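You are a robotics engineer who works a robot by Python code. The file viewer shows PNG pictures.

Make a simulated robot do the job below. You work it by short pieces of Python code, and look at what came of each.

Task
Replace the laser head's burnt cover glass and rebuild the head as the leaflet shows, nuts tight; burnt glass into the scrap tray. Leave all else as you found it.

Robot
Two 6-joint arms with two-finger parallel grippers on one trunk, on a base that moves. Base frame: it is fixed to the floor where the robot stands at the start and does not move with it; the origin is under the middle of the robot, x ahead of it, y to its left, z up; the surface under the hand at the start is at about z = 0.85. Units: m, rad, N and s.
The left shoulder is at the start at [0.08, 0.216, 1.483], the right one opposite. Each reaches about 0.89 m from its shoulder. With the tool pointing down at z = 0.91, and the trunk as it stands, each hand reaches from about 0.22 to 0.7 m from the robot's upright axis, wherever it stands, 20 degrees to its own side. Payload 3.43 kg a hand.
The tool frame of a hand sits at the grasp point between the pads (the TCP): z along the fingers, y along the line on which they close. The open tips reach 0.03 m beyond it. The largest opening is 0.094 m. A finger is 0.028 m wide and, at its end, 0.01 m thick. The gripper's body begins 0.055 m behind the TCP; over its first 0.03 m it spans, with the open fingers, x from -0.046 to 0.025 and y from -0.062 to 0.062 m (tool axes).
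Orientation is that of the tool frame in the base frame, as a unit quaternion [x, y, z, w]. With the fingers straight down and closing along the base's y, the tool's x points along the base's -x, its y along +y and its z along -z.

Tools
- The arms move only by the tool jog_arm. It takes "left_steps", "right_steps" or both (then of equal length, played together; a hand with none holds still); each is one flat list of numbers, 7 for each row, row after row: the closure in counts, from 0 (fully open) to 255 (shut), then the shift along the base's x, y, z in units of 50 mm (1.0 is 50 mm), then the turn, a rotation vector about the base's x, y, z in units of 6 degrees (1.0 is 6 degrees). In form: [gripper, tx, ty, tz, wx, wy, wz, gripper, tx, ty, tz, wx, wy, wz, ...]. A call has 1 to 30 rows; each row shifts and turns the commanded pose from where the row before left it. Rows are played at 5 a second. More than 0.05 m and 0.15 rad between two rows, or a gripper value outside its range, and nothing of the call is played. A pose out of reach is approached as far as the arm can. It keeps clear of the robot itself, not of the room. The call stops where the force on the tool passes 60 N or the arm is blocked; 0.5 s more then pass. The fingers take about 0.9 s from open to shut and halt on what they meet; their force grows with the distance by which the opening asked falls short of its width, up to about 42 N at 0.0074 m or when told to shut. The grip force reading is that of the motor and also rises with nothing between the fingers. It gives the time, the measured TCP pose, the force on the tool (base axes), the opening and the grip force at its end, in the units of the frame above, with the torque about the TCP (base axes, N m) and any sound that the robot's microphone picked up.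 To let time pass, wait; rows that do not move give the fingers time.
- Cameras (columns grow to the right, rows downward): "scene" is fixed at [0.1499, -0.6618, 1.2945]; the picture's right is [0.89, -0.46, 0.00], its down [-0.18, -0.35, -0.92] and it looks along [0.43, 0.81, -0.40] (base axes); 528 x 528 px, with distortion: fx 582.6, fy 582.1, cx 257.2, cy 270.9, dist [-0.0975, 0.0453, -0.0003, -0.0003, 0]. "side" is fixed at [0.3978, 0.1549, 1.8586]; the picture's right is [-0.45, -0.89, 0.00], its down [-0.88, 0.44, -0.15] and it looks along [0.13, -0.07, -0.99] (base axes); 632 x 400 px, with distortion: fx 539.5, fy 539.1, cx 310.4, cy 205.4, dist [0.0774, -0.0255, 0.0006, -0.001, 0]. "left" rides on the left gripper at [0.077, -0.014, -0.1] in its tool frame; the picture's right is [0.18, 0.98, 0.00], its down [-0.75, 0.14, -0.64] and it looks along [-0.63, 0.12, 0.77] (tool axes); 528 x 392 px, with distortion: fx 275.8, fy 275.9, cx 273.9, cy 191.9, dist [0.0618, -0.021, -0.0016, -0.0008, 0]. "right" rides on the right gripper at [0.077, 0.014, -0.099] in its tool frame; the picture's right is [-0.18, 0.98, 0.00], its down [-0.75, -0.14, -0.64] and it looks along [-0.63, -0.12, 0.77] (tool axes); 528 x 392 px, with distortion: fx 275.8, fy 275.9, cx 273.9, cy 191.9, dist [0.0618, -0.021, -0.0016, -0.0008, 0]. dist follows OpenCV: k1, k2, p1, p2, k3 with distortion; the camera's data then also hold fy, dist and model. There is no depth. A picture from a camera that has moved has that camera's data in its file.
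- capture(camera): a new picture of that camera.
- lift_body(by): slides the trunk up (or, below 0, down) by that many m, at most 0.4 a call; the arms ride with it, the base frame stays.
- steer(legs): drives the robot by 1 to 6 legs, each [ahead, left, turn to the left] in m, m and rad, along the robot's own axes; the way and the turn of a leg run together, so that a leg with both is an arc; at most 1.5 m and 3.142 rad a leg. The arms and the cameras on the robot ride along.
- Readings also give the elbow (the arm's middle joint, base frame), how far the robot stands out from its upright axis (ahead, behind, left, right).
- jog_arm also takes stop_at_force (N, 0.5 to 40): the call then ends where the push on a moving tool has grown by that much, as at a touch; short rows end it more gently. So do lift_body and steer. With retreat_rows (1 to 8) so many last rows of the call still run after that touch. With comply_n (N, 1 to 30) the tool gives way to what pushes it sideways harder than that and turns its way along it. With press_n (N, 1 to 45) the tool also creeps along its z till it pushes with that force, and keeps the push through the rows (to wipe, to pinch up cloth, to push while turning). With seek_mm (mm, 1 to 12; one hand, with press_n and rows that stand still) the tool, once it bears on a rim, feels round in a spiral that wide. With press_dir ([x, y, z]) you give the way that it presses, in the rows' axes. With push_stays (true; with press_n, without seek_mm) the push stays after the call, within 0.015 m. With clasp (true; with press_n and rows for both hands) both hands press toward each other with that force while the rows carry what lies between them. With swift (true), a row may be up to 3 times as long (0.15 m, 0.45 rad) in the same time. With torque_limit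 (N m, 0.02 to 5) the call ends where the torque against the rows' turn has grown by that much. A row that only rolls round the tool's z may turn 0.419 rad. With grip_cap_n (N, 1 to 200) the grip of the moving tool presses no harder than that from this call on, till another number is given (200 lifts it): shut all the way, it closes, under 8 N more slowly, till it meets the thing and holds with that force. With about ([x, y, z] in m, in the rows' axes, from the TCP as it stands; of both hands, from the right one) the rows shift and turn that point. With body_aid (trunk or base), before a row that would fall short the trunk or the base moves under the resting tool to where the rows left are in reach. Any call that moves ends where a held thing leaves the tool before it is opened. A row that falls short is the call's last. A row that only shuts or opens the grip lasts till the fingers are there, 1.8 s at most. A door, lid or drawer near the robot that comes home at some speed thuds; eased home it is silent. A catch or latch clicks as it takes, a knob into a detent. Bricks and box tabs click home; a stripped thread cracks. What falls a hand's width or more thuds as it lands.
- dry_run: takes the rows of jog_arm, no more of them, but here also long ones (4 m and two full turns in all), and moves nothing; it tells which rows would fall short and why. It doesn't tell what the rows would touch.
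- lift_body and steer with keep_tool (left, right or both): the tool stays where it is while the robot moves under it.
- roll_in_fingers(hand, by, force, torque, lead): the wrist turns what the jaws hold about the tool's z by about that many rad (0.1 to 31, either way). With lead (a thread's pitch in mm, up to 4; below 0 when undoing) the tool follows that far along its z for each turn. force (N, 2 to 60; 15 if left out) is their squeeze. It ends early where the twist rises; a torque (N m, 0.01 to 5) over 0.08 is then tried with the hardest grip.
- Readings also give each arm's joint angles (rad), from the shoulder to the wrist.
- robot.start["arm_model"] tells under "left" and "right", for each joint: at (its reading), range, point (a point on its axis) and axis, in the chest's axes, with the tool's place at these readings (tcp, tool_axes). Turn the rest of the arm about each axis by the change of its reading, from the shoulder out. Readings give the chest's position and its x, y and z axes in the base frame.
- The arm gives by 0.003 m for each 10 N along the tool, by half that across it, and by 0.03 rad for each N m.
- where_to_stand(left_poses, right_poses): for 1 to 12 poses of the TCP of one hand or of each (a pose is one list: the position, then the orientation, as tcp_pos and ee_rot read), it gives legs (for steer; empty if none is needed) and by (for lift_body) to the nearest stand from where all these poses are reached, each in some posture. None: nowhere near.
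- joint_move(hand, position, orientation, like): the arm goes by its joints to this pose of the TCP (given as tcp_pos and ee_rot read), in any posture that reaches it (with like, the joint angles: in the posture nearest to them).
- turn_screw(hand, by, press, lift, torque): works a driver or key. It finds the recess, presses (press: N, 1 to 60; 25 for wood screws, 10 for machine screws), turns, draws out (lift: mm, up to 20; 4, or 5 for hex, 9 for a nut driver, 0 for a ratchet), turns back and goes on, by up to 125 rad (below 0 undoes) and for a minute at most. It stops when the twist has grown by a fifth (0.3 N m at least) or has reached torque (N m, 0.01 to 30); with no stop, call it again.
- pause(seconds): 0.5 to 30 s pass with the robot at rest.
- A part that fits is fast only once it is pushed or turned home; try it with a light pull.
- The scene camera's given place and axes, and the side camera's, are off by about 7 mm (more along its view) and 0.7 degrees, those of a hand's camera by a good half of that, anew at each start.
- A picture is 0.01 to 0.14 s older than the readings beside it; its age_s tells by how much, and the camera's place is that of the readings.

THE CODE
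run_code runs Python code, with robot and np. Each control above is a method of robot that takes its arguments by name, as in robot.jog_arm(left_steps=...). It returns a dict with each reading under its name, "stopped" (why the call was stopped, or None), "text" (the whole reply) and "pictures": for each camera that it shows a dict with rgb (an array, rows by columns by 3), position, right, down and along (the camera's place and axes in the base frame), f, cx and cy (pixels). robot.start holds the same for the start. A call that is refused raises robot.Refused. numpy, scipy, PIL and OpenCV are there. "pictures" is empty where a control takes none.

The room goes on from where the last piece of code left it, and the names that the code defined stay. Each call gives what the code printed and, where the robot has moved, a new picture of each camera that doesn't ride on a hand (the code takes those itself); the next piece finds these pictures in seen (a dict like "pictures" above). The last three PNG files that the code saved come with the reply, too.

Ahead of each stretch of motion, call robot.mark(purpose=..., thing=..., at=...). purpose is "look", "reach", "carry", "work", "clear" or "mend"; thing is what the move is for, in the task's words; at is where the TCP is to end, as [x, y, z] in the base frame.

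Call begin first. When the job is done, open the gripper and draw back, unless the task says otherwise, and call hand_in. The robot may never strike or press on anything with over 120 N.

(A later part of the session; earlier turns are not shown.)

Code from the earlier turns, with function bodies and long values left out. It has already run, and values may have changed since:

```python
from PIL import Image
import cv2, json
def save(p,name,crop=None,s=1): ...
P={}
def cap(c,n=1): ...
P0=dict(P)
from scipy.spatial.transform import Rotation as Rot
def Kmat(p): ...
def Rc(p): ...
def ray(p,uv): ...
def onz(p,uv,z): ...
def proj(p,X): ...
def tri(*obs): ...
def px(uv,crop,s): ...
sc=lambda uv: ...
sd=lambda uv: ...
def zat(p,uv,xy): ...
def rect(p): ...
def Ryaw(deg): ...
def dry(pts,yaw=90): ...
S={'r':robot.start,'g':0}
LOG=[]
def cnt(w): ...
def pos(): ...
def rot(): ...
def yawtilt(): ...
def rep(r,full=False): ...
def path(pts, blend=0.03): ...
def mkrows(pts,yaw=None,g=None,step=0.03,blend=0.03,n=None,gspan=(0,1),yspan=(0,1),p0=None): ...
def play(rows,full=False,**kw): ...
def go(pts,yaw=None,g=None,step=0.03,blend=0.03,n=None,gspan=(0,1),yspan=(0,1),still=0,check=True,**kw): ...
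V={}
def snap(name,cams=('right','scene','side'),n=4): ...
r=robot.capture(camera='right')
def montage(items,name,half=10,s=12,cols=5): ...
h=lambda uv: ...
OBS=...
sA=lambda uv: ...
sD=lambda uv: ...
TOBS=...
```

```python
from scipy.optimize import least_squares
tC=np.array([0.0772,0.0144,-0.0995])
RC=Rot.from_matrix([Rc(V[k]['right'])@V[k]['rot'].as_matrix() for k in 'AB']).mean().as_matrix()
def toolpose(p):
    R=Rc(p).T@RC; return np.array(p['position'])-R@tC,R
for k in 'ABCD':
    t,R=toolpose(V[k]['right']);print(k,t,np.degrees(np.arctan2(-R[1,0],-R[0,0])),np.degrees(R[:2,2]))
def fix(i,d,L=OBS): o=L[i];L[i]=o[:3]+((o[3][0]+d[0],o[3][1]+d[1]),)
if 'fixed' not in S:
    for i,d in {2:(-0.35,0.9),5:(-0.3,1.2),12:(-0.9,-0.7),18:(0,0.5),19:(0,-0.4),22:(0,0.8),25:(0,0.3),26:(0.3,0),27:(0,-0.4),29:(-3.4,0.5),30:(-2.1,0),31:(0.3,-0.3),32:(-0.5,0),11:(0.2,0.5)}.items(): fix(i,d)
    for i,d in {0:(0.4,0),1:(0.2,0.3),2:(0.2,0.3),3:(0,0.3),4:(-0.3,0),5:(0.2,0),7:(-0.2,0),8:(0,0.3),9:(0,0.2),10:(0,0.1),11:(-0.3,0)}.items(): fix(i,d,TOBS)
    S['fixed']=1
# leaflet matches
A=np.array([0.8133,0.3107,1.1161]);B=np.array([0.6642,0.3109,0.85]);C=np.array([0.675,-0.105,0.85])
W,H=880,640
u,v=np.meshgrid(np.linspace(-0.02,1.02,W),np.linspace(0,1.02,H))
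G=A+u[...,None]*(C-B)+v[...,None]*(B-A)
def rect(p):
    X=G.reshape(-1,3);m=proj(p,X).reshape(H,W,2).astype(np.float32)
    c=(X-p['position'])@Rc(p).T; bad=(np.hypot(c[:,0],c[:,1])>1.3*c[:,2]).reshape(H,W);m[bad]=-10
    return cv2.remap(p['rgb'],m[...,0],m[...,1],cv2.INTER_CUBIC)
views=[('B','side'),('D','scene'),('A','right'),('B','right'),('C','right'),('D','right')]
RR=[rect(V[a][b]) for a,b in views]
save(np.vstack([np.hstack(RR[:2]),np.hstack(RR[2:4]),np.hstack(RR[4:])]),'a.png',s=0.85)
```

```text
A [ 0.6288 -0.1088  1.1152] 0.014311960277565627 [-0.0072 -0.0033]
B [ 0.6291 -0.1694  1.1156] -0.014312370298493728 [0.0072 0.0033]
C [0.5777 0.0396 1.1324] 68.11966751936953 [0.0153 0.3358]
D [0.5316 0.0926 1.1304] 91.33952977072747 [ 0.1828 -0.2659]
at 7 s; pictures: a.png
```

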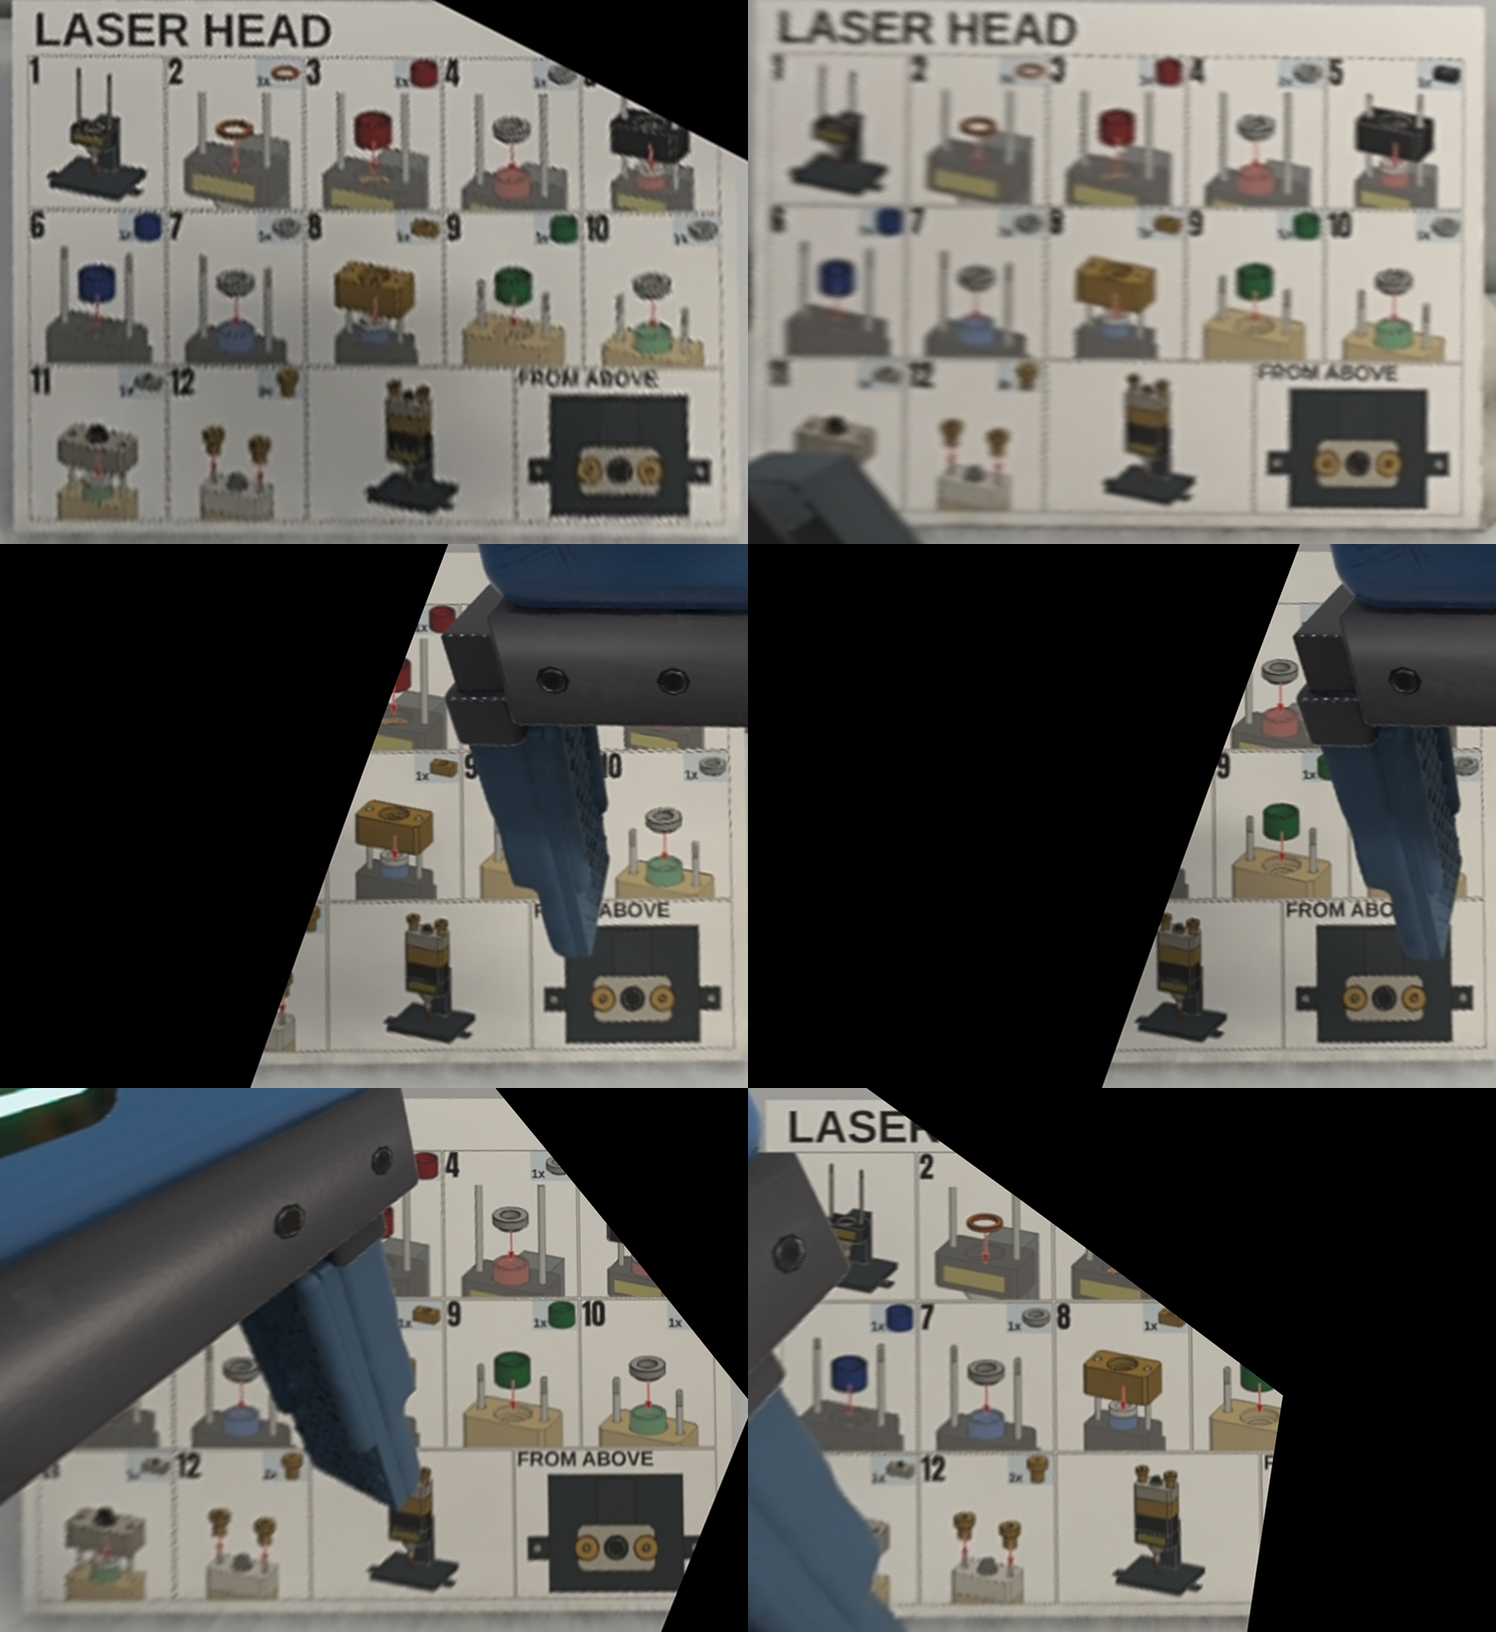

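```python
feat=[(97,160),(235,130),(373,130),(512,130),(512,185),(97,283),(235,283),(236,335),(375,290),(375,330),(513,285),(513,330),(652,285),(653,337),(97,445),(213,440),(260,447),(236,480),(408,410),(410,485),(590,470),(650,470),(545,470),(560,382),(148,228),(287,228),(425,228),(563,228),(703,228),(287,380),(180,382),(597,228),(452,228),(425,75),(452,72),(175,228),(175,72),(60,30)]
GR=[cv2.GaussianBlur(x.astype(np.float32),(0,0),2.0) for x in RR]
LO=[]
def gpt(x,y): return A+(-0.02+1.04*x/(W-1))*(C-B)+(1.02*y/(H-1))*(B-A)
for i,(x,y) in enumerate(feat):
    x=int(x/0.85);y=int(y/0.85);hs=28;sr=20
    T=GR[0][y-hs:y+hs+1,x-hs:x+hs+1]
    LO.append((f'L{i}','B','side',proj(V['B']['side'],gpt(x,y))[0]))
    for j in range(1,6):
        I=np.pad(GR[j],((30,30),(30,30),(0,0)),'edge')[y-hs-sr+30:y+hs+sr+31,x-hs-sr+30:x+hs+sr+31]
        m=cv2.matchTemplate(I,T,cv2.TM_CCOEFF_NORMED);_,mx,_,(a,b)=cv2.minMaxLoc(m)
        if mx>0.93 and 0<a<2*sr and 0<b<2*sr:
            da=0.5*(m[b,a-1]-m[b,a+1])/(m[b,a-1]-2*m[b,a]+m[b,a+1]);db=0.5*(m[b-1,a]-m[b+1,a])/(m[b-1,a]-2*m[b,a]+m[b+1,a])
            LO.append((f'L{i}',*views[j],proj(V[views[j][0]][views[j][1]],gpt(x+a+da-sr,y+b+db-sr))[0]))
from collections import Counter
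print(Counter((o[1],o[2]) for o in LO))
CAL={c:np.zeros(6) for c in ['right','scene','side']}
def cor(p,c,d=None):
    d=CAL[c] if d is None else d
    R=Rc(p);q=dict(p);q['position']=np.array(p['position'])+R.T@d[:3]
    R2=Rot.from_rotvec(d[3:]).as_matrix()@R;q['right'],q['down'],q['along']=R2;return q
def fproj(p,X):
    c=(np.atleast_2d(X)-p['position'])@np.array([p['right'],p['down'],p['along']]).T
    x=c[:,0]/c[:,2];y=c[:,1]/c[:,2];k1,k2,p1,p2,k3=p['dist'];r2=x*x+y*y;f=1+k1*r2+k2*r2*r2
    return np.stack([p['f']*(x*f+2*p1*x*y+p2*(r2+2*x*x))+p['cx'],p['fy']*(y*f+p1*(r2+2*y*y)+2*p2*x*y)+p['cy']],1)
def BA(verbose=True):
    obs=OBS+LO;c=Counter(o[0] for o in obs);obs=[o for o in obs if c[o[0]]>1];names=sorted(set(o[0] for o in obs));ix={n:i for i,n in enumerate(names)}
    X0=np.array([tri(*[(V[o[1]][o[2]],o[3]) for o in obs if o[0]==n])[0] for n in names])
    keys=sorted(set((o[1],o[2]) for o in obs+TOBS));TP={k:toolpose(V[k]['right']) for k in set(o[1] for o in TOBS)}
    grp={k:([ix[o[0]] for o in obs if (o[1],o[2])==k],np.array([o[3] for o in obs if (o[1],o[2])==k]),np.array([0.25 if o[0][0]=='L' else 0.5 for o in obs if (o[1],o[2])==k])) for k in keys}
    def res(x):
        cal={'right':x[:6],'scene':x[6:12],'side':x[12:18]};sx,y1,y2,sz=x[18:22];X=x[22:].reshape(-1,3);out=[]
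        cams={k:cor(V[k[0]][k[1]],k[1],cal[k[1]]) for k in keys}
        for k in keys:
            i,uv,s=grp[k]
            if len(i): out.append(((fproj(cams[k],X[i])-uv)/s[:,None]).ravel())
        for n,vw,cm,uv in TOBS:
            t,R=TP[vw];out.append((fproj(cams[(vw,cm)],t+R@np.array([sx,[-y2,-y1,y1,y2][n],sz]))[0]-uv)/0.4)
        out+=[x[:3]/0.003,x[3:6]/0.006,x[6:9]/0.007,x[9:12]/0.012,x[12:15]/0.007,x[15:18]/0.012,[(sx-0.0245)/0.001]]
        return np.concatenate(out)
    x0=np.r_[CAL['right'],CAL['scene'],CAL['side'],0.025,0.02,0.04,-0.065,X0.ravel()]
    s=least_squares(res,x0,loss='soft_l1',x_scale=0.001);sig=np.sqrt(np.diag(np.linalg.inv(s.jac.T@s.jac)))
    for i,c in enumerate(['right','scene','side']): CAL[c]=s.x[6*i:6*i+6];print(c,CAL[c],sig[6*i:6*i+6])
    print('screws',s.x[18:22],'rms',np.sqrt(np.mean(s.fun**2)),np.abs(s.fun).max())
    X=dict(zip(names,s.x[22:].reshape(-1,3)))
    for n in names:
        if n[0]!='L':print(n,X[n],sig[22:].reshape(-1,3)[ix[n]])
    return X
PT=BA()
```

```text
Counter({('B', 'side'): 38, ('D', 'scene'): 37, ('C', 'right'): 22, ('D', 'right'): 17, ('A', 'right'): 6})
right [-0.0003  0.001  -0.0153  0.0013  0.0046 -0.0079] [0.0003 0.003  0.0035 0.0016 0.0028 0.002 ]
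scene [ 0.004  -0.0147  0.0105  0.0064 -0.0037 -0.0017] [0.0026 0.0044 0.0042 0.002  0.0032 0.0013]
side [ 0.0052 -0.0077  0.0143 -0.0025 -0.0033 -0.003 ] [0.0025 0.002  0.0061 0.0021 0.0025 0.0031]
screws [ 0.0283  0.0212  0.0386 -0.0704] rms 0.5815426504953322 5.090640616723618
bolt [0.5347 0.0337 0.8716] [0.0006 0.0008 0.0048]
capFR [0.5516 0.0733 1.0738] [0.0005 0.0009 0.0046]
capNR [0.5165 0.0733 1.0715] [0.0004 0.0009 0.0046]
nutL [0.5326 0.1426 1.0979] [0.0005 0.0013 0.0046]
nutR [0.5341 0.0821 1.0983] [0.0004 0.0009 0.0046]
pFR [0.6061 0.0484 0.8773] [0.0009 0.0008 0.0048]
pNL [0.4879 0.1789 0.877 ] [0.0008 0.0015 0.0048]
pNR [0.492  0.0451 0.8773] [0.0006 0.0008 0.0048]
postFL [0.5994 0.1334 0.9693] [0.001  0.0014 0.0049]
postFR [0.5999 0.0957 0.9699] [0.0008 0.0011 0.0047]
at 7 s; pictures: none, as the robot has not moved
```

```python
def overlay(p,polys,name,crop,s,col=(255,0,255)):
    im=np.array(Image.fromarray(p['rgb']).crop(crop).resize(((crop[2]-crop[0])*s,(crop[3]-crop[1])*s),Image.BICUBIC))
    for X in polys:
        uv=(proj(p,X)-crop[:2]+0.5)*s-0.5
        if len(uv)==1: cv2.drawMarker(im,tuple(uv[0].round().astype(int).tolist()),col,cv2.MARKER_CROSS,10,1)
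        else: cv2.polylines(im,[(uv*16).round().astype(np.int32)],False,col,1,cv2.LINE_AA,4)
    if name: Image.fromarray(im).save(name)
    return im
def fingers(v):
    t,R=toolpose(v['right']);w=v['w']/2;out=[]
    for s in (1,-1):
        out.append(np.array([[.014,s*w,-.055],[.014,s*w,.03],[-.014,s*w,.03],[-.014,s*(w+.01),.03],[.014,s*(w+.01),.03],[.014,s*w,.03]])@R.T+t)
    out.append(np.array([[.025,-.046,-.055],[.025,.046,-.055],[-.025,.046,-.055],[-.025,-.046,-.055],[.025,-.046,-.055]])@R.T+t)
    return out
overlay(V['D']['right'],fingers(V['D']),'a.png',(50,85,490,345),3)
a=overlay(V['D']['scene'],fingers(V['D']),None,(195,70,295,200),7)
b=overlay(V['B']['scene'],fingers(V['B']),None,(375,105,475,235),7)
save(np.hstack([a,b]),'b.png')
overlay(V['A']['right'],fingers(V['A']),'c.png',(50,85,490,345),3)
```

```text
at 7 s; pictures: a.png, b.png, c.png
```

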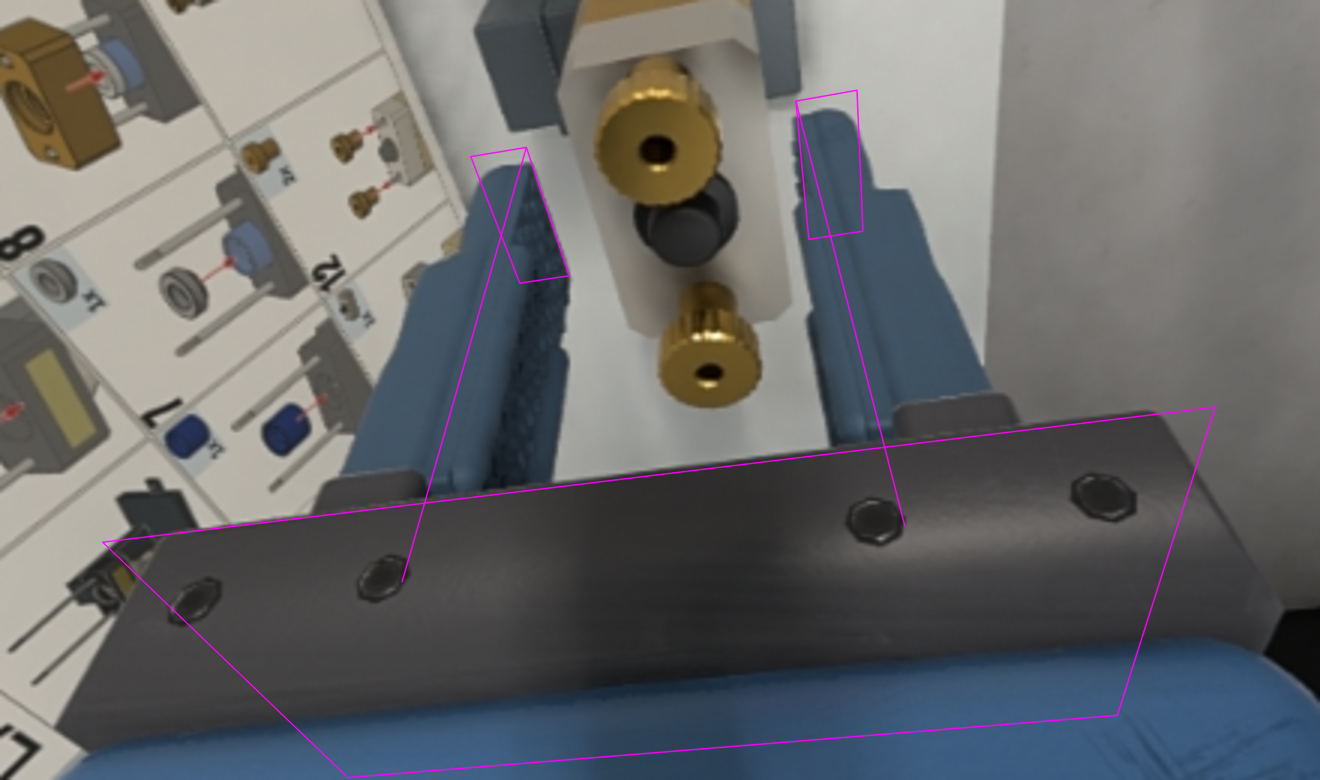

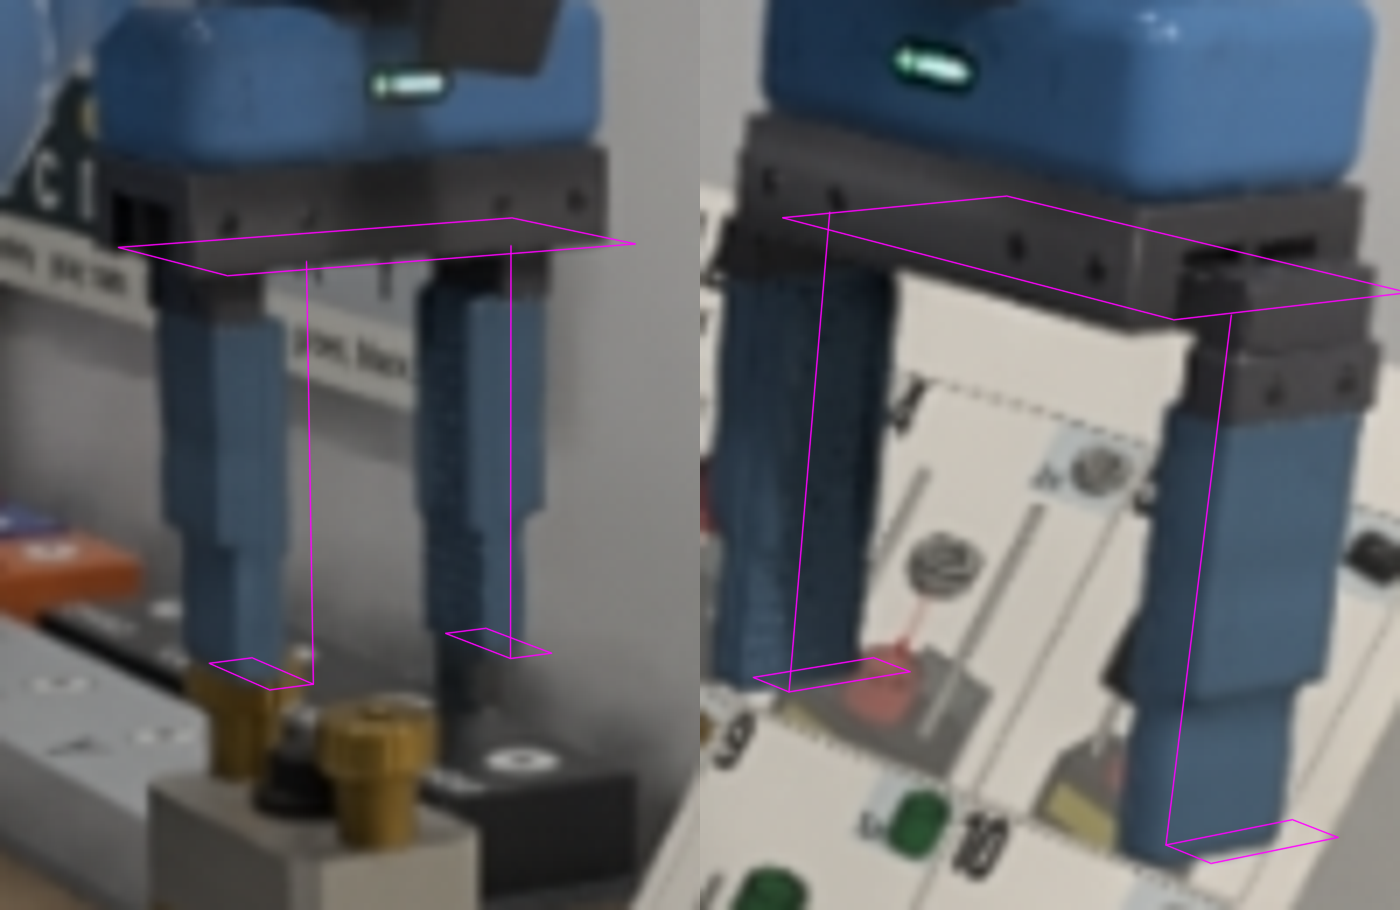

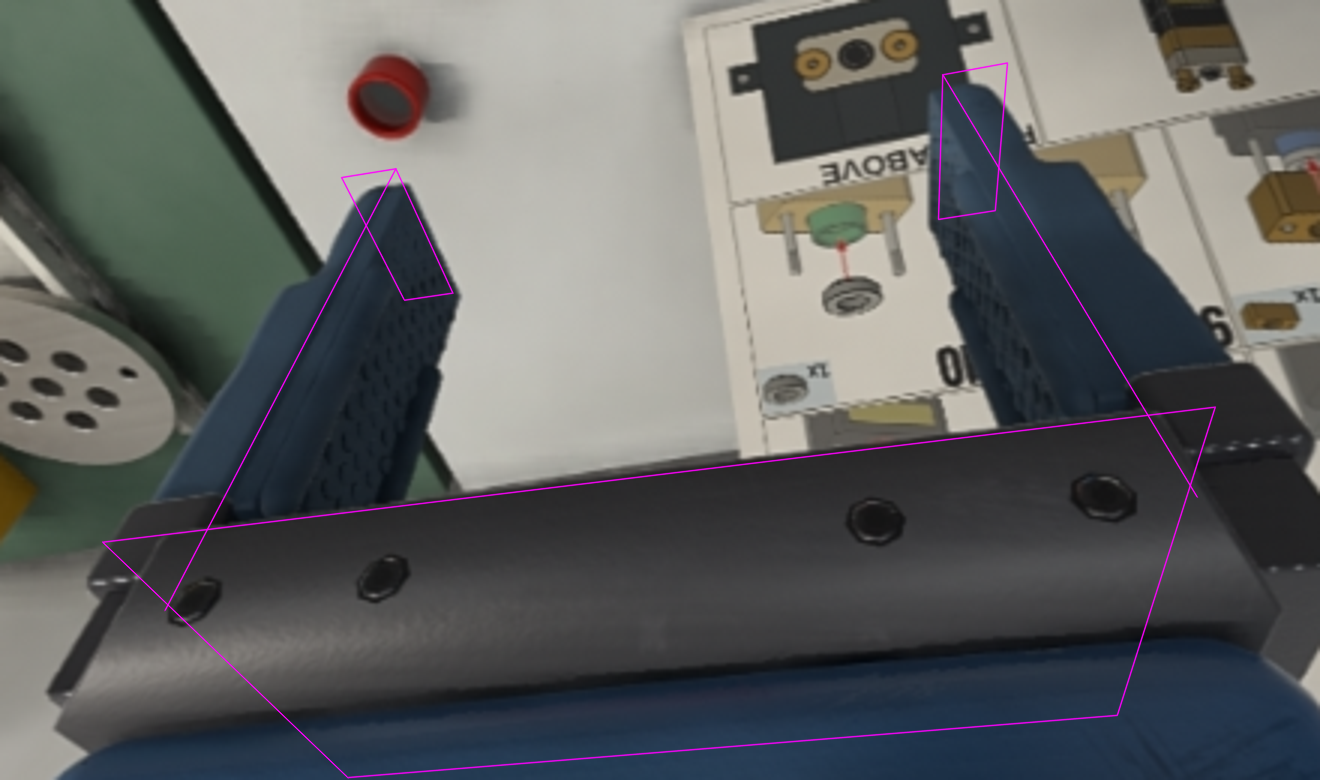

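```python
h3=lambda uv:px(uv,(50,85),3);h7=lambda uv:px(uv,(190,85),7);d7=lambda uv:px(uv,(195,70),7);b7=lambda uv:px((uv[0]-700,uv[1]),(375,105),7)
GOBS=[('tip',1,-1,'A','right',h3((409,184))),('tip',-1,-1,'A','right',h3((459,295))),('tip',1,1,'A','right',h3((931,92))),('tip',-1,1,'A','right',h3((929,222))),
('tip',1,-1,'D','right',h7((260,381))),('tip',-1,-1,'D','right',h7((351,650))),('tip',1,1,'D','right',h7((870,273))),
('tip',1,1,'D','scene',d7((282,686))),('tip',1,-1,'D','scene',d7((485,662))),('tip',1,1,'B','scene',b7((760,692))),('tip',-1,1,'B','scene',b7((857,672))),('tip',1,-1,'B','scene',b7((1120,850))),
('rail',1,1,'D','scene',d7((193,280))),('rail',1,-1,'D','scene',d7((607,245))),('rail',1,-1,'B','scene',b7((1135,337))),('rail',1,1,'D','right',h3((1160,409))),('rail',1,-1,'D','right',h3((168,533)))]
def BA():
    obs=OBS+LO;c=Counter(o[0] for o in obs);obs=[o for o in obs if c[o[0]]>1];names=sorted(set(o[0] for o in obs));ix={n:i for i,n in enumerate(names)}
    X0=np.array([tri(*[(cor(V[o[1]][o[2]],o[2]),o[3]) for o in obs if o[0]==n])[0] for n in names])
    keys=sorted(set((o[1],o[2]) for o in obs+TOBS)|set((o[3],o[4]) for o in GOBS));TP={k[0]:toolpose(V[k[0]]['right']) for k in keys}
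    grp={k:([ix[o[0]] for o in obs if (o[1],o[2])==k],np.array([o[3] for o in obs if (o[1],o[2])==k]),np.array([0.3 if o[0][0]=='L' else 0.5 for o in obs if (o[1],o[2])==k])) for k in keys}
    N=25
    def res(x,show=False):
        cal={'right':x[:6],'scene':x[6:12],'side':x[12:18]};sx,y1,y2,sz,a,dl,ry=x[18:N];X=x[N:].reshape(-1,3);out=[]
        cams={k:cor(V[k[0]][k[1]],k[1],cal[k[1]]) for k in keys}
        for k in keys:
            i,uv,s=grp[k]
            if len(i):
                e=fproj(cams[k],X[i])-uv;out.append((e/s[:,None]).ravel())
                if show: print(k,len(i),e.mean(0),e.std(0))
        for n,vw,cm,uv in TOBS:
            t,R=TP[vw];out.append((fproj(cams[(vw,cm)],t+R@np.array([sx,[-y2,-y1,y1,y2][n],sz]))[0]-uv)/0.4)
            if show: print(n,vw,cm,out[-1]*0.4)
        for kind,a1,a2,vw,cm,uv in GOBS:
            t,R=TP[vw];q=[a1*a,a2*(V[vw]['w']/2+dl),0.03] if kind=='tip' else [a1*0.025,a2*ry,-0.055]
            sg=2.5 if (kind,cm)==('rail','right') else 0.8
            out.append((fproj(cams[(vw,cm)],t+R@np.array(q))[0]-uv)/sg)
            if show: print(kind,vw,cm,out[-1]*sg)
        out+=[x[:3]/[0.003,0.003,0.006],x[3:6]/0.006,x[6:9]/[0.007,0.007,0.012],x[9:12]/0.012,x[12:15]/[0.007,0.007,0.012],x[15:18]/0.012,[(sx-0.0255)/0.001,(a-0.0125)/0.001,dl/0.0005]]
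        return np.concatenate(out)
    x0=np.r_[CAL['right'],CAL['scene'],CAL['side'],0.025,0.02,0.04,-0.065,0.012,0,0.046,X0.ravel()]
    s=least_squares(res,x0,loss='soft_l1',x_scale=0.001);sig=np.sqrt(np.diag(np.linalg.inv(s.jac.T@s.jac)));res(s.x,True)
    for i,c in enumerate(['right','scene','side']): CAL[c]=s.x[6*i:6*i+6];print(c,CAL[c],sig[6*i:6*i+6])
    print('screws',s.x[18:N],'rms',np.sqrt(np.mean(s.fun**2)),np.abs(s.fun).max())
    X=dict(zip(names,s.x[N:].reshape(-1,3)))
    for n in names:
        if n[0]!='L':print(n,X[n],sig[N:].reshape(-1,3)[ix[n]])
    return X
PT=BA()
```

```text
('A', 'right') 6 [ 0.4481 -0.0707] [0.1317 0.1412]
('A', 'scene') 9 [ 0.041  -0.0148] [0.341  0.1802]
('A', 'side') 9 [0.1671 0.2394] [0.3542 0.2699]
('B', 'side') 38 [-0.0128 -0.0183] [0.116  0.1152]
('C', 'right') 29 [-0.2433 -0.0658] [0.1276 0.1147]
('D', 'right') 25 [0.1465 0.106 ] [0.159  0.1348]
('D', 'scene') 37 [-0.0196  0.0088] [0.1326 0.0525]
0 D right [-0.0319 -0.0344]
1 D right [ 0.0225 -0.1166]
2 D right [ 0.0849 -0.0406]
3 D right [-0.1217 -0.005 ]
3 A scene [-0.2141 -0.246 ]
2 A scene [ 0.2555 -0.3689]
1 A scene [ 0.2468 -0.4205]
0 A scene [ 0.1901 -0.5207]
3 D scene [-0.2355  0.137 ]
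2 D scene [0.2693 0.1627]
1 D scene [-0.1582  0.014 ]
0 D scene [ 0.215  -0.0288]
tip A right [0.7146 0.1955]
tip A right [1.1031 0.5747]
tip A right [0.1143 0.7464]
tip A right [0.1467 0.7954]
tip D right [0.3692 0.3545]
tip D right [0.4552 0.4935]
tip D right [0.6705 0.6147]
tip D scene [-0.4863  0.0239]
tip D scene [-0.0202 -0.49  ]
tip B scene [-1.5885  0.7129]
tip B scene [1.4136 0.6933]
tip B scene [1.1411 1.1241]
rail D scene [-0.2271  0.1166]
rail D scene [0.4415 0.1864]
rail B scene [-0.1452 -0.0025]
rail D right [-1.6526 -4.4292]
rail D right [-0.9491 -3.9689]
right [ 0.0002 -0.0003 -0.0101 -0.0007  0.0035 -0.0034] [0.0002 0.0003 0.0005 0.0016 0.0021 0.0013]
scene [ 0.0061 -0.0067 -0.0039  0.0082 -0.0001  0.0006] [0.002  0.0017 0.002  0.002  0.0024 0.0011]
side [ 0.0017 -0.0045  0.0047 -0.0026 -0.0031  0.0026] [0.0027 0.0022 0.0022 0.0023 0.0028 0.0024]
screws [ 0.025   0.0215  0.0392 -0.0649  0.0136  0.0011  0.0472] rms 0.594690644332799 2.141066735784692
bolt [0.5357 0.0366 0.8575] [0.0006 0.0006 0.0015]
capFR [0.5524 0.077  1.0649] [0.0004 0.0006 0.001 ]
capNR [0.5165 0.0769 1.0629] [0.0003 0.0006 0.0011]
nutL [0.5326 0.148  1.0894] [0.0005 0.001  0.001 ]
nutR [0.5343 0.0859 1.09  ] [0.0004 0.0007 0.001 ]
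pFR [0.6088 0.0516 0.8633] [0.0008 0.0007 0.0016]
pNL [0.487  0.1847 0.8629] [0.0007 0.001  0.0016]
pNR [0.4918 0.0481 0.8633] [0.0006 0.0007 0.0015]
postFL [0.6013 0.1388 0.9578] [0.0009 0.0011 0.0022]
postFR [0.602  0.1003 0.9584] [0.0007 0.0008 0.0013]
at 7 s; pictures: none, as the robot has not moved
```

```python
def pose():
    p=robot.capture(camera='right')['pictures']['right'];return toolpose(p)
def pos(): return pose()[0]
def rot(): return Rot.from_matrix(pose()[1])
def rep(r,full=False):
    S['r']=r;LOG.append({k:v for k,v in r.items() if k!='pictures'})
    t,R=pose()
    print('t',r['time_s'],'pos',t,'(read',r['right_tcp_pos'],') yaw %.2f'%np.degrees(np.arctan2(-R[1,0],-R[0,0])),'tilt',np.degrees(R[:2,2]).round(2),'F',r['right_contact_force'],'T',r['right_wrist_torque'],'w',r['right_width'],'gf',r['right_grip_force'],'stopped',r['stopped'])
    known=('time_s','left_','right_','trunk travel','robot x','stands out','chest','right joints allow')
    for l in r['text'].splitlines():
        if full or not l.startswith(known) or ('mean' in l and not l.startswith('left')): print('   ',l)
    return r
def cv(name,c): return cor(V[name][c],c)
HC=(PT['nutR']+PT['nutL'])[:2]/2;YAW=1.75
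def circ(c,z,r): a=np.linspace(0,2*np.pi,49);return np.c_[c[0]+r*np.cos(a),c[1]+r*np.sin(a),np.full(49,z)]
def octa(c,z,yaw=None,a=0.023,b=0.040,ch=0.0045):
    yaw=YAW if yaw is None else yaw
    q=np.array([[a,b-ch],[a-ch,b],[-a+ch,b],[-a,b-ch],[-a,-b+ch],[-a+ch,-b],[a-ch,-b],[a,-b+ch],[a,b-ch]])
    t=np.radians(yaw);q=q@np.array([[np.cos(t),np.sin(t)],[-np.sin(t),np.cos(t)]])+c[:2];return np.c_[q,np.full(9,z)]
print(HC,zat(cv('D','right'),h7((620,560)),HC),zat(cv('A','scene'),sc((347,192)),HC))
M=[circ(PT[n],z,r) for n in('nutR','nutL') for z,r in((1.0897,0.012),(1.0787,0.012),(1.0637,0.007))]+[circ(HC,1.082,0.0075)]+[octa(HC,z) for z in (1.0637,1.0365,1.002,0.9385)]
overlay(cv('D','right'),M,'a.png',(190,35,370,235),6)
overlay(cv('A','scene'),M,'b.png',(200,145,290,285),9)
```

```text
[0.5334 0.117 ] [0.5333 0.117  1.0757] [0.5315 0.1179 1.0829]
at 7 s; pictures: a.png, b.png
```

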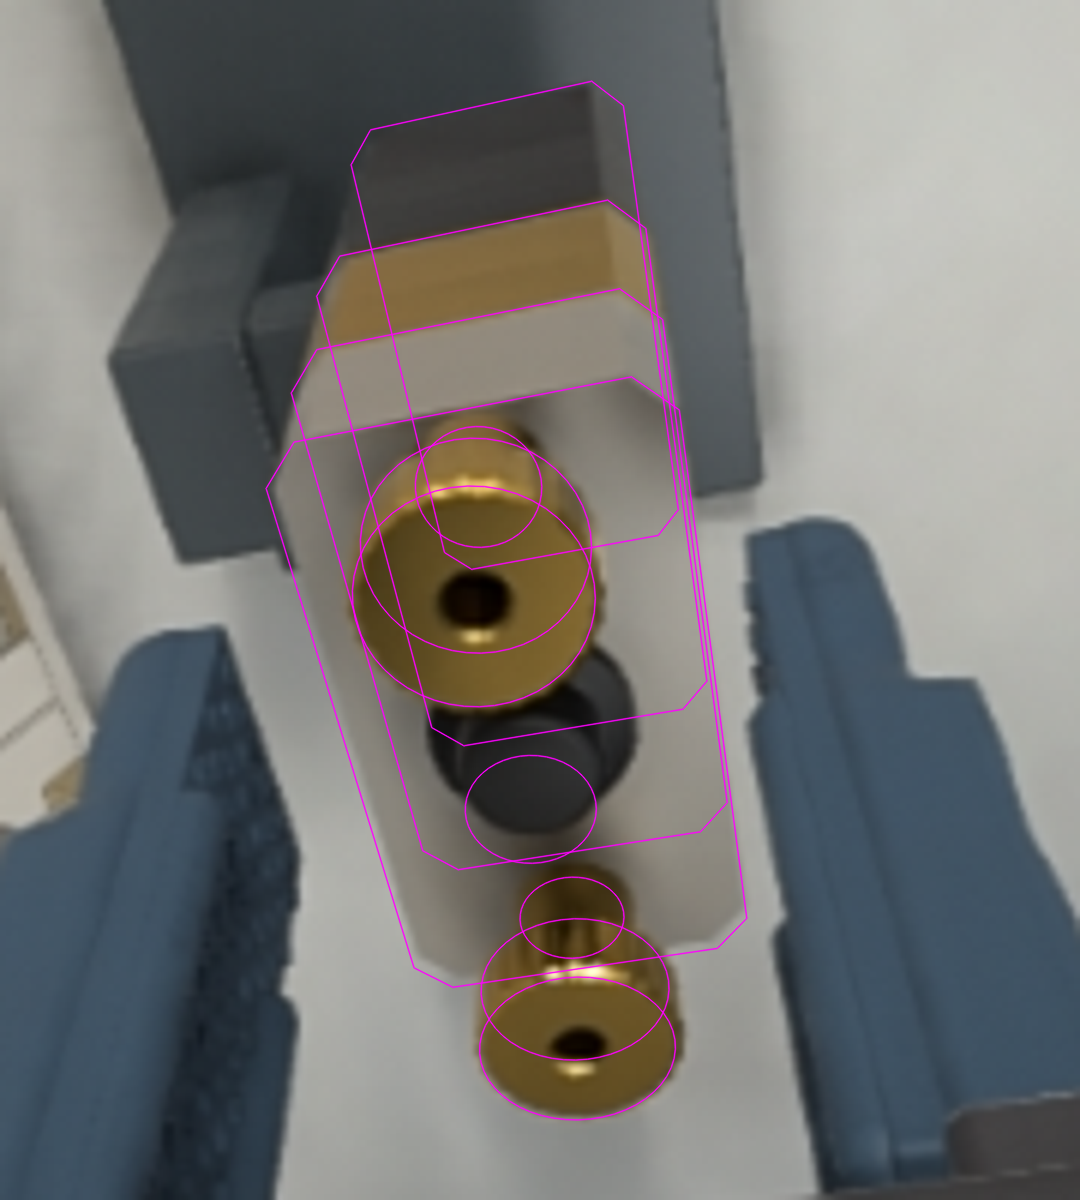

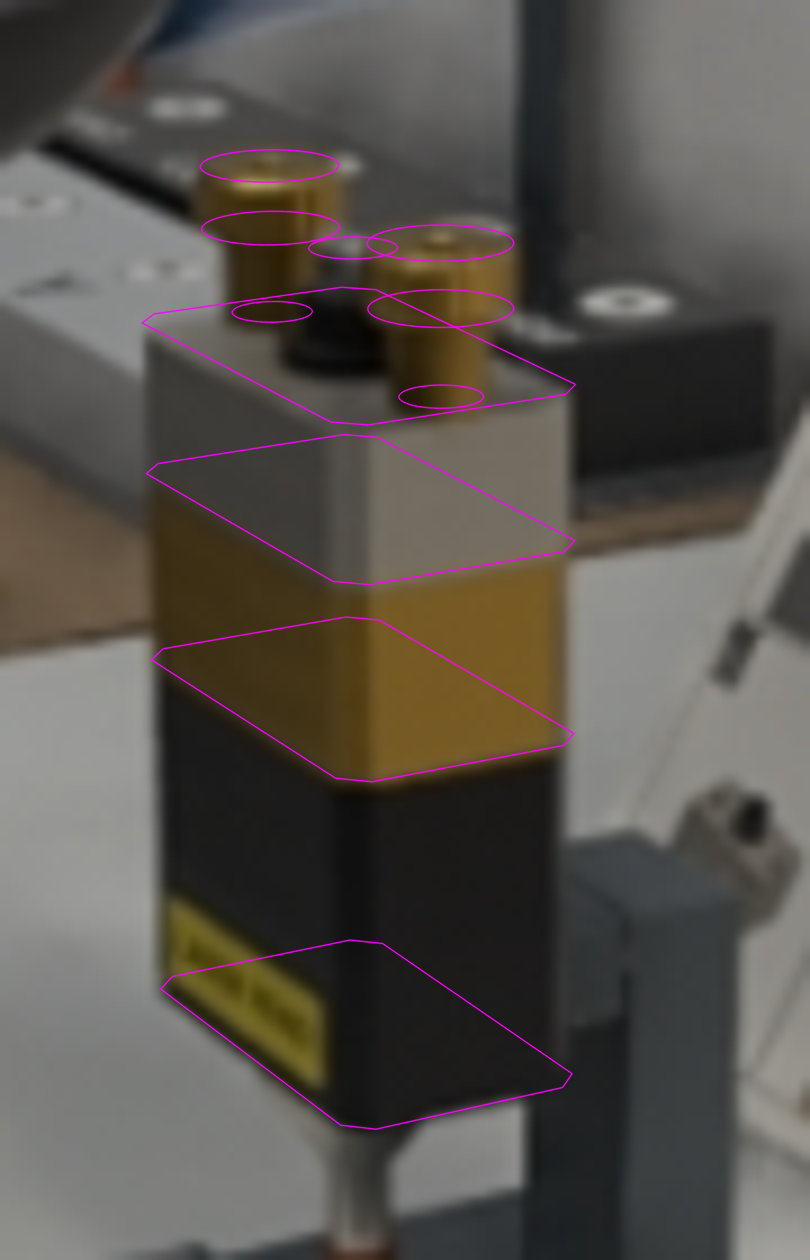

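```python
NR=np.array([0.5343,0.0859]);NL=np.array([0.5324,0.1479]);Y0=91.75
robot.mark(purpose='reach',thing='right nut of the laser head',at=[*NR,1.1095])
go([(*NR,1.123),(*NR,1.1095)],yaw=Y0,g=cnt(0.035),n=5,blend=0.006)
snap('E')
def nutm(c,z): return [circ(c,z,0.0125),circ(c,z,0.0038),circ(c,z-0.011,0.0125),circ(c,z-0.027,0.008)]
overlay(cv('E','right'),nutm(NR,1.0897)+nutm(NL,1.0897)+[octa(HC,1.063,a=0.022)],'a.png',(180,75,370,255),6)
```

```text
t 7.9 pos [0.5336 0.0849 1.1079] (read [0.5337, 0.087, 1.1097] ) yaw 91.86 tilt [-0.34 -0.11] F [-0.3, -0.4, -0.2] T [0.0, 0.0, 0.03] w 0.0362 gf 0.2 stopped None
at 8 s; pictures: scene, side, a.png
```

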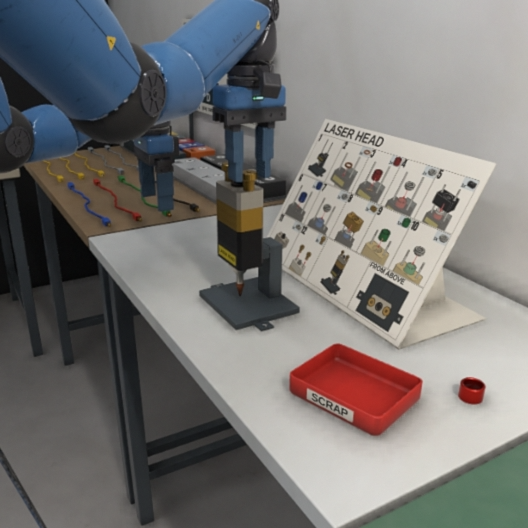

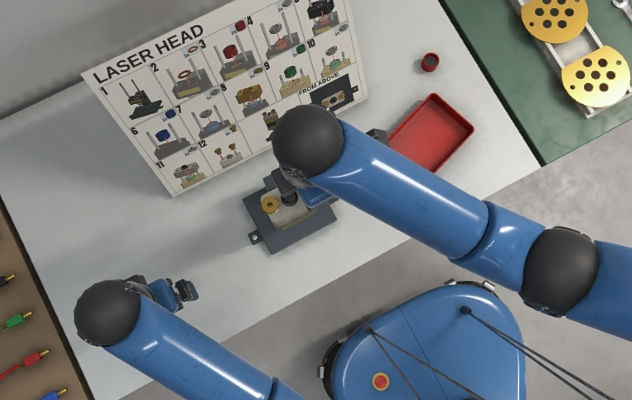

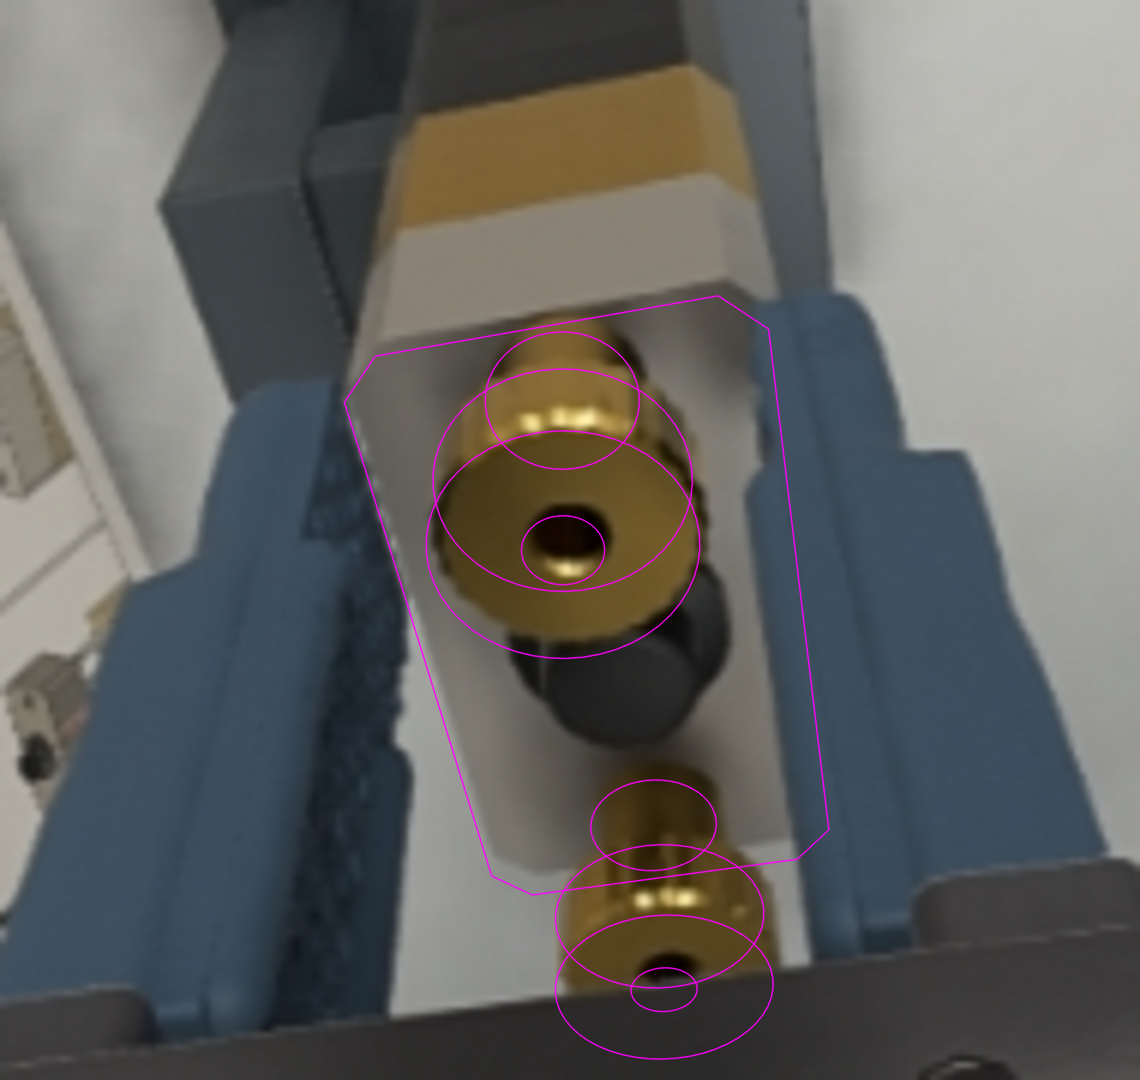

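```python
AM=robot.start['arm_model']['right']
def fk(q):
    T=np.array(AM['tcp']);R=np.array(AM['tool_axes']).T
    for i in range(6,-1,-1):
        ax=np.array(AM['axis'][i]);
        if not ax.any(): continue
        Q=Rot.from_rotvec(ax/np.linalg.norm(ax)*(q[i]-AM['at'][i])).as_matrix();p=np.array(AM['point'][i]);T=p+Q@(T-p);R=Q@R
    return T,R
def fkr(r):
    T,R=fk(r['right_joint angles']);Cx=np.array(r['chest axes']).T;return np.array(r['chest position'])+Cx@T,Cx@R
def yt(R): return np.r_[np.degrees(np.arctan2(-R[1,0],-R[0,0])),np.degrees(R[:2,2])].round(2)
dl=[np.zeros(3),np.array((0.578,0.04,1.132))-(0.6288,-0.1676,1.1147),np.array((0.531,0.093,1.132))-(0.5778,0.0394,1.1343),np.array((*NR,1.1095))-toolpose(V['D']['right'])[0]]
cum=np.cumsum(dl,0)
for k,r,c in zip('BCDE',LOG,cum):
    T,R=fkr(r);t,R2=toolpose(V[k]['right'])
    print(k,'read',r['right_tcp_pos']-c,'cam',t-c,'fk',T-c,yt(Rot.from_quat(r['right_ee_rot']).as_matrix()),yt(R2),yt(R),r['chest position'],r['right_joint angles'],r['left_tcp_pos'])
print(fkr(robot.start))
```

```text
B read [ 0.6288 -0.1676  1.1147] cam [ 0.6291 -0.1694  1.1156] fk [ 0.6284 -0.1688  1.1154] [-0.  0.  0.] [-0.01  0.01  0.  ] [-0.   -0.01  0.04] [0.0006, -0.0609, 1.4824] [-0.194, 0.672, 0.0, 1.328, 0.0, -2.0, 0.194] [0.4806, 0.3746, 0.9998]
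C read [ 0.6286 -0.1682  1.117 ] cam [ 0.6285 -0.168   1.1151] fk [ 0.6299 -0.1686  1.115 ] [68.24 -0.03  0.25] [68.12  0.02  0.34] [68.2   0.01  0.19] [0.0013, -0.0596, 1.4809] [-0.562, 0.78, 0.0, 1.185, 0.003, -1.963, -0.627] [0.4787, 0.3752, 1.0001]
D read [ 0.6292 -0.1682  1.1155] cam [ 0.6292 -0.1686  1.1154] fk [ 0.6293 -0.1683  1.1132] [91.46  0.17 -0.32] [91.34  0.18 -0.27] [91.42  0.16 -0.48] [0.0014, -0.0595, 1.4808] [-0.688, 0.757, 0.0, 1.216, -0.009, -1.976, -0.911] [0.4788, 0.3753, 1.0]
E read [ 0.6286 -0.1675  1.1156] cam [ 0.6285 -0.1696  1.1138] fk [ 0.6304 -0.1678  1.1145] [91.78 -0.32 -0.01] [91.86 -0.34 -0.11] [91.83 -0.2  -0.04] [0.0014, -0.0594, 1.4809] [-0.672, 0.737, 0.0, 1.19, 0.002, -1.93, -0.93] [0.4788, 0.3753, 1.0]
(array([ 0.6279, -0.108 ,  1.1158]), array([[-1.    , -0.0021, -0.0001],
       [-0.0021,  1.    , -0.0001],
       [ 0.0001, -0.0001, -1.    ]]))
at 8 s; pictures: none, as the robot has not moved
```

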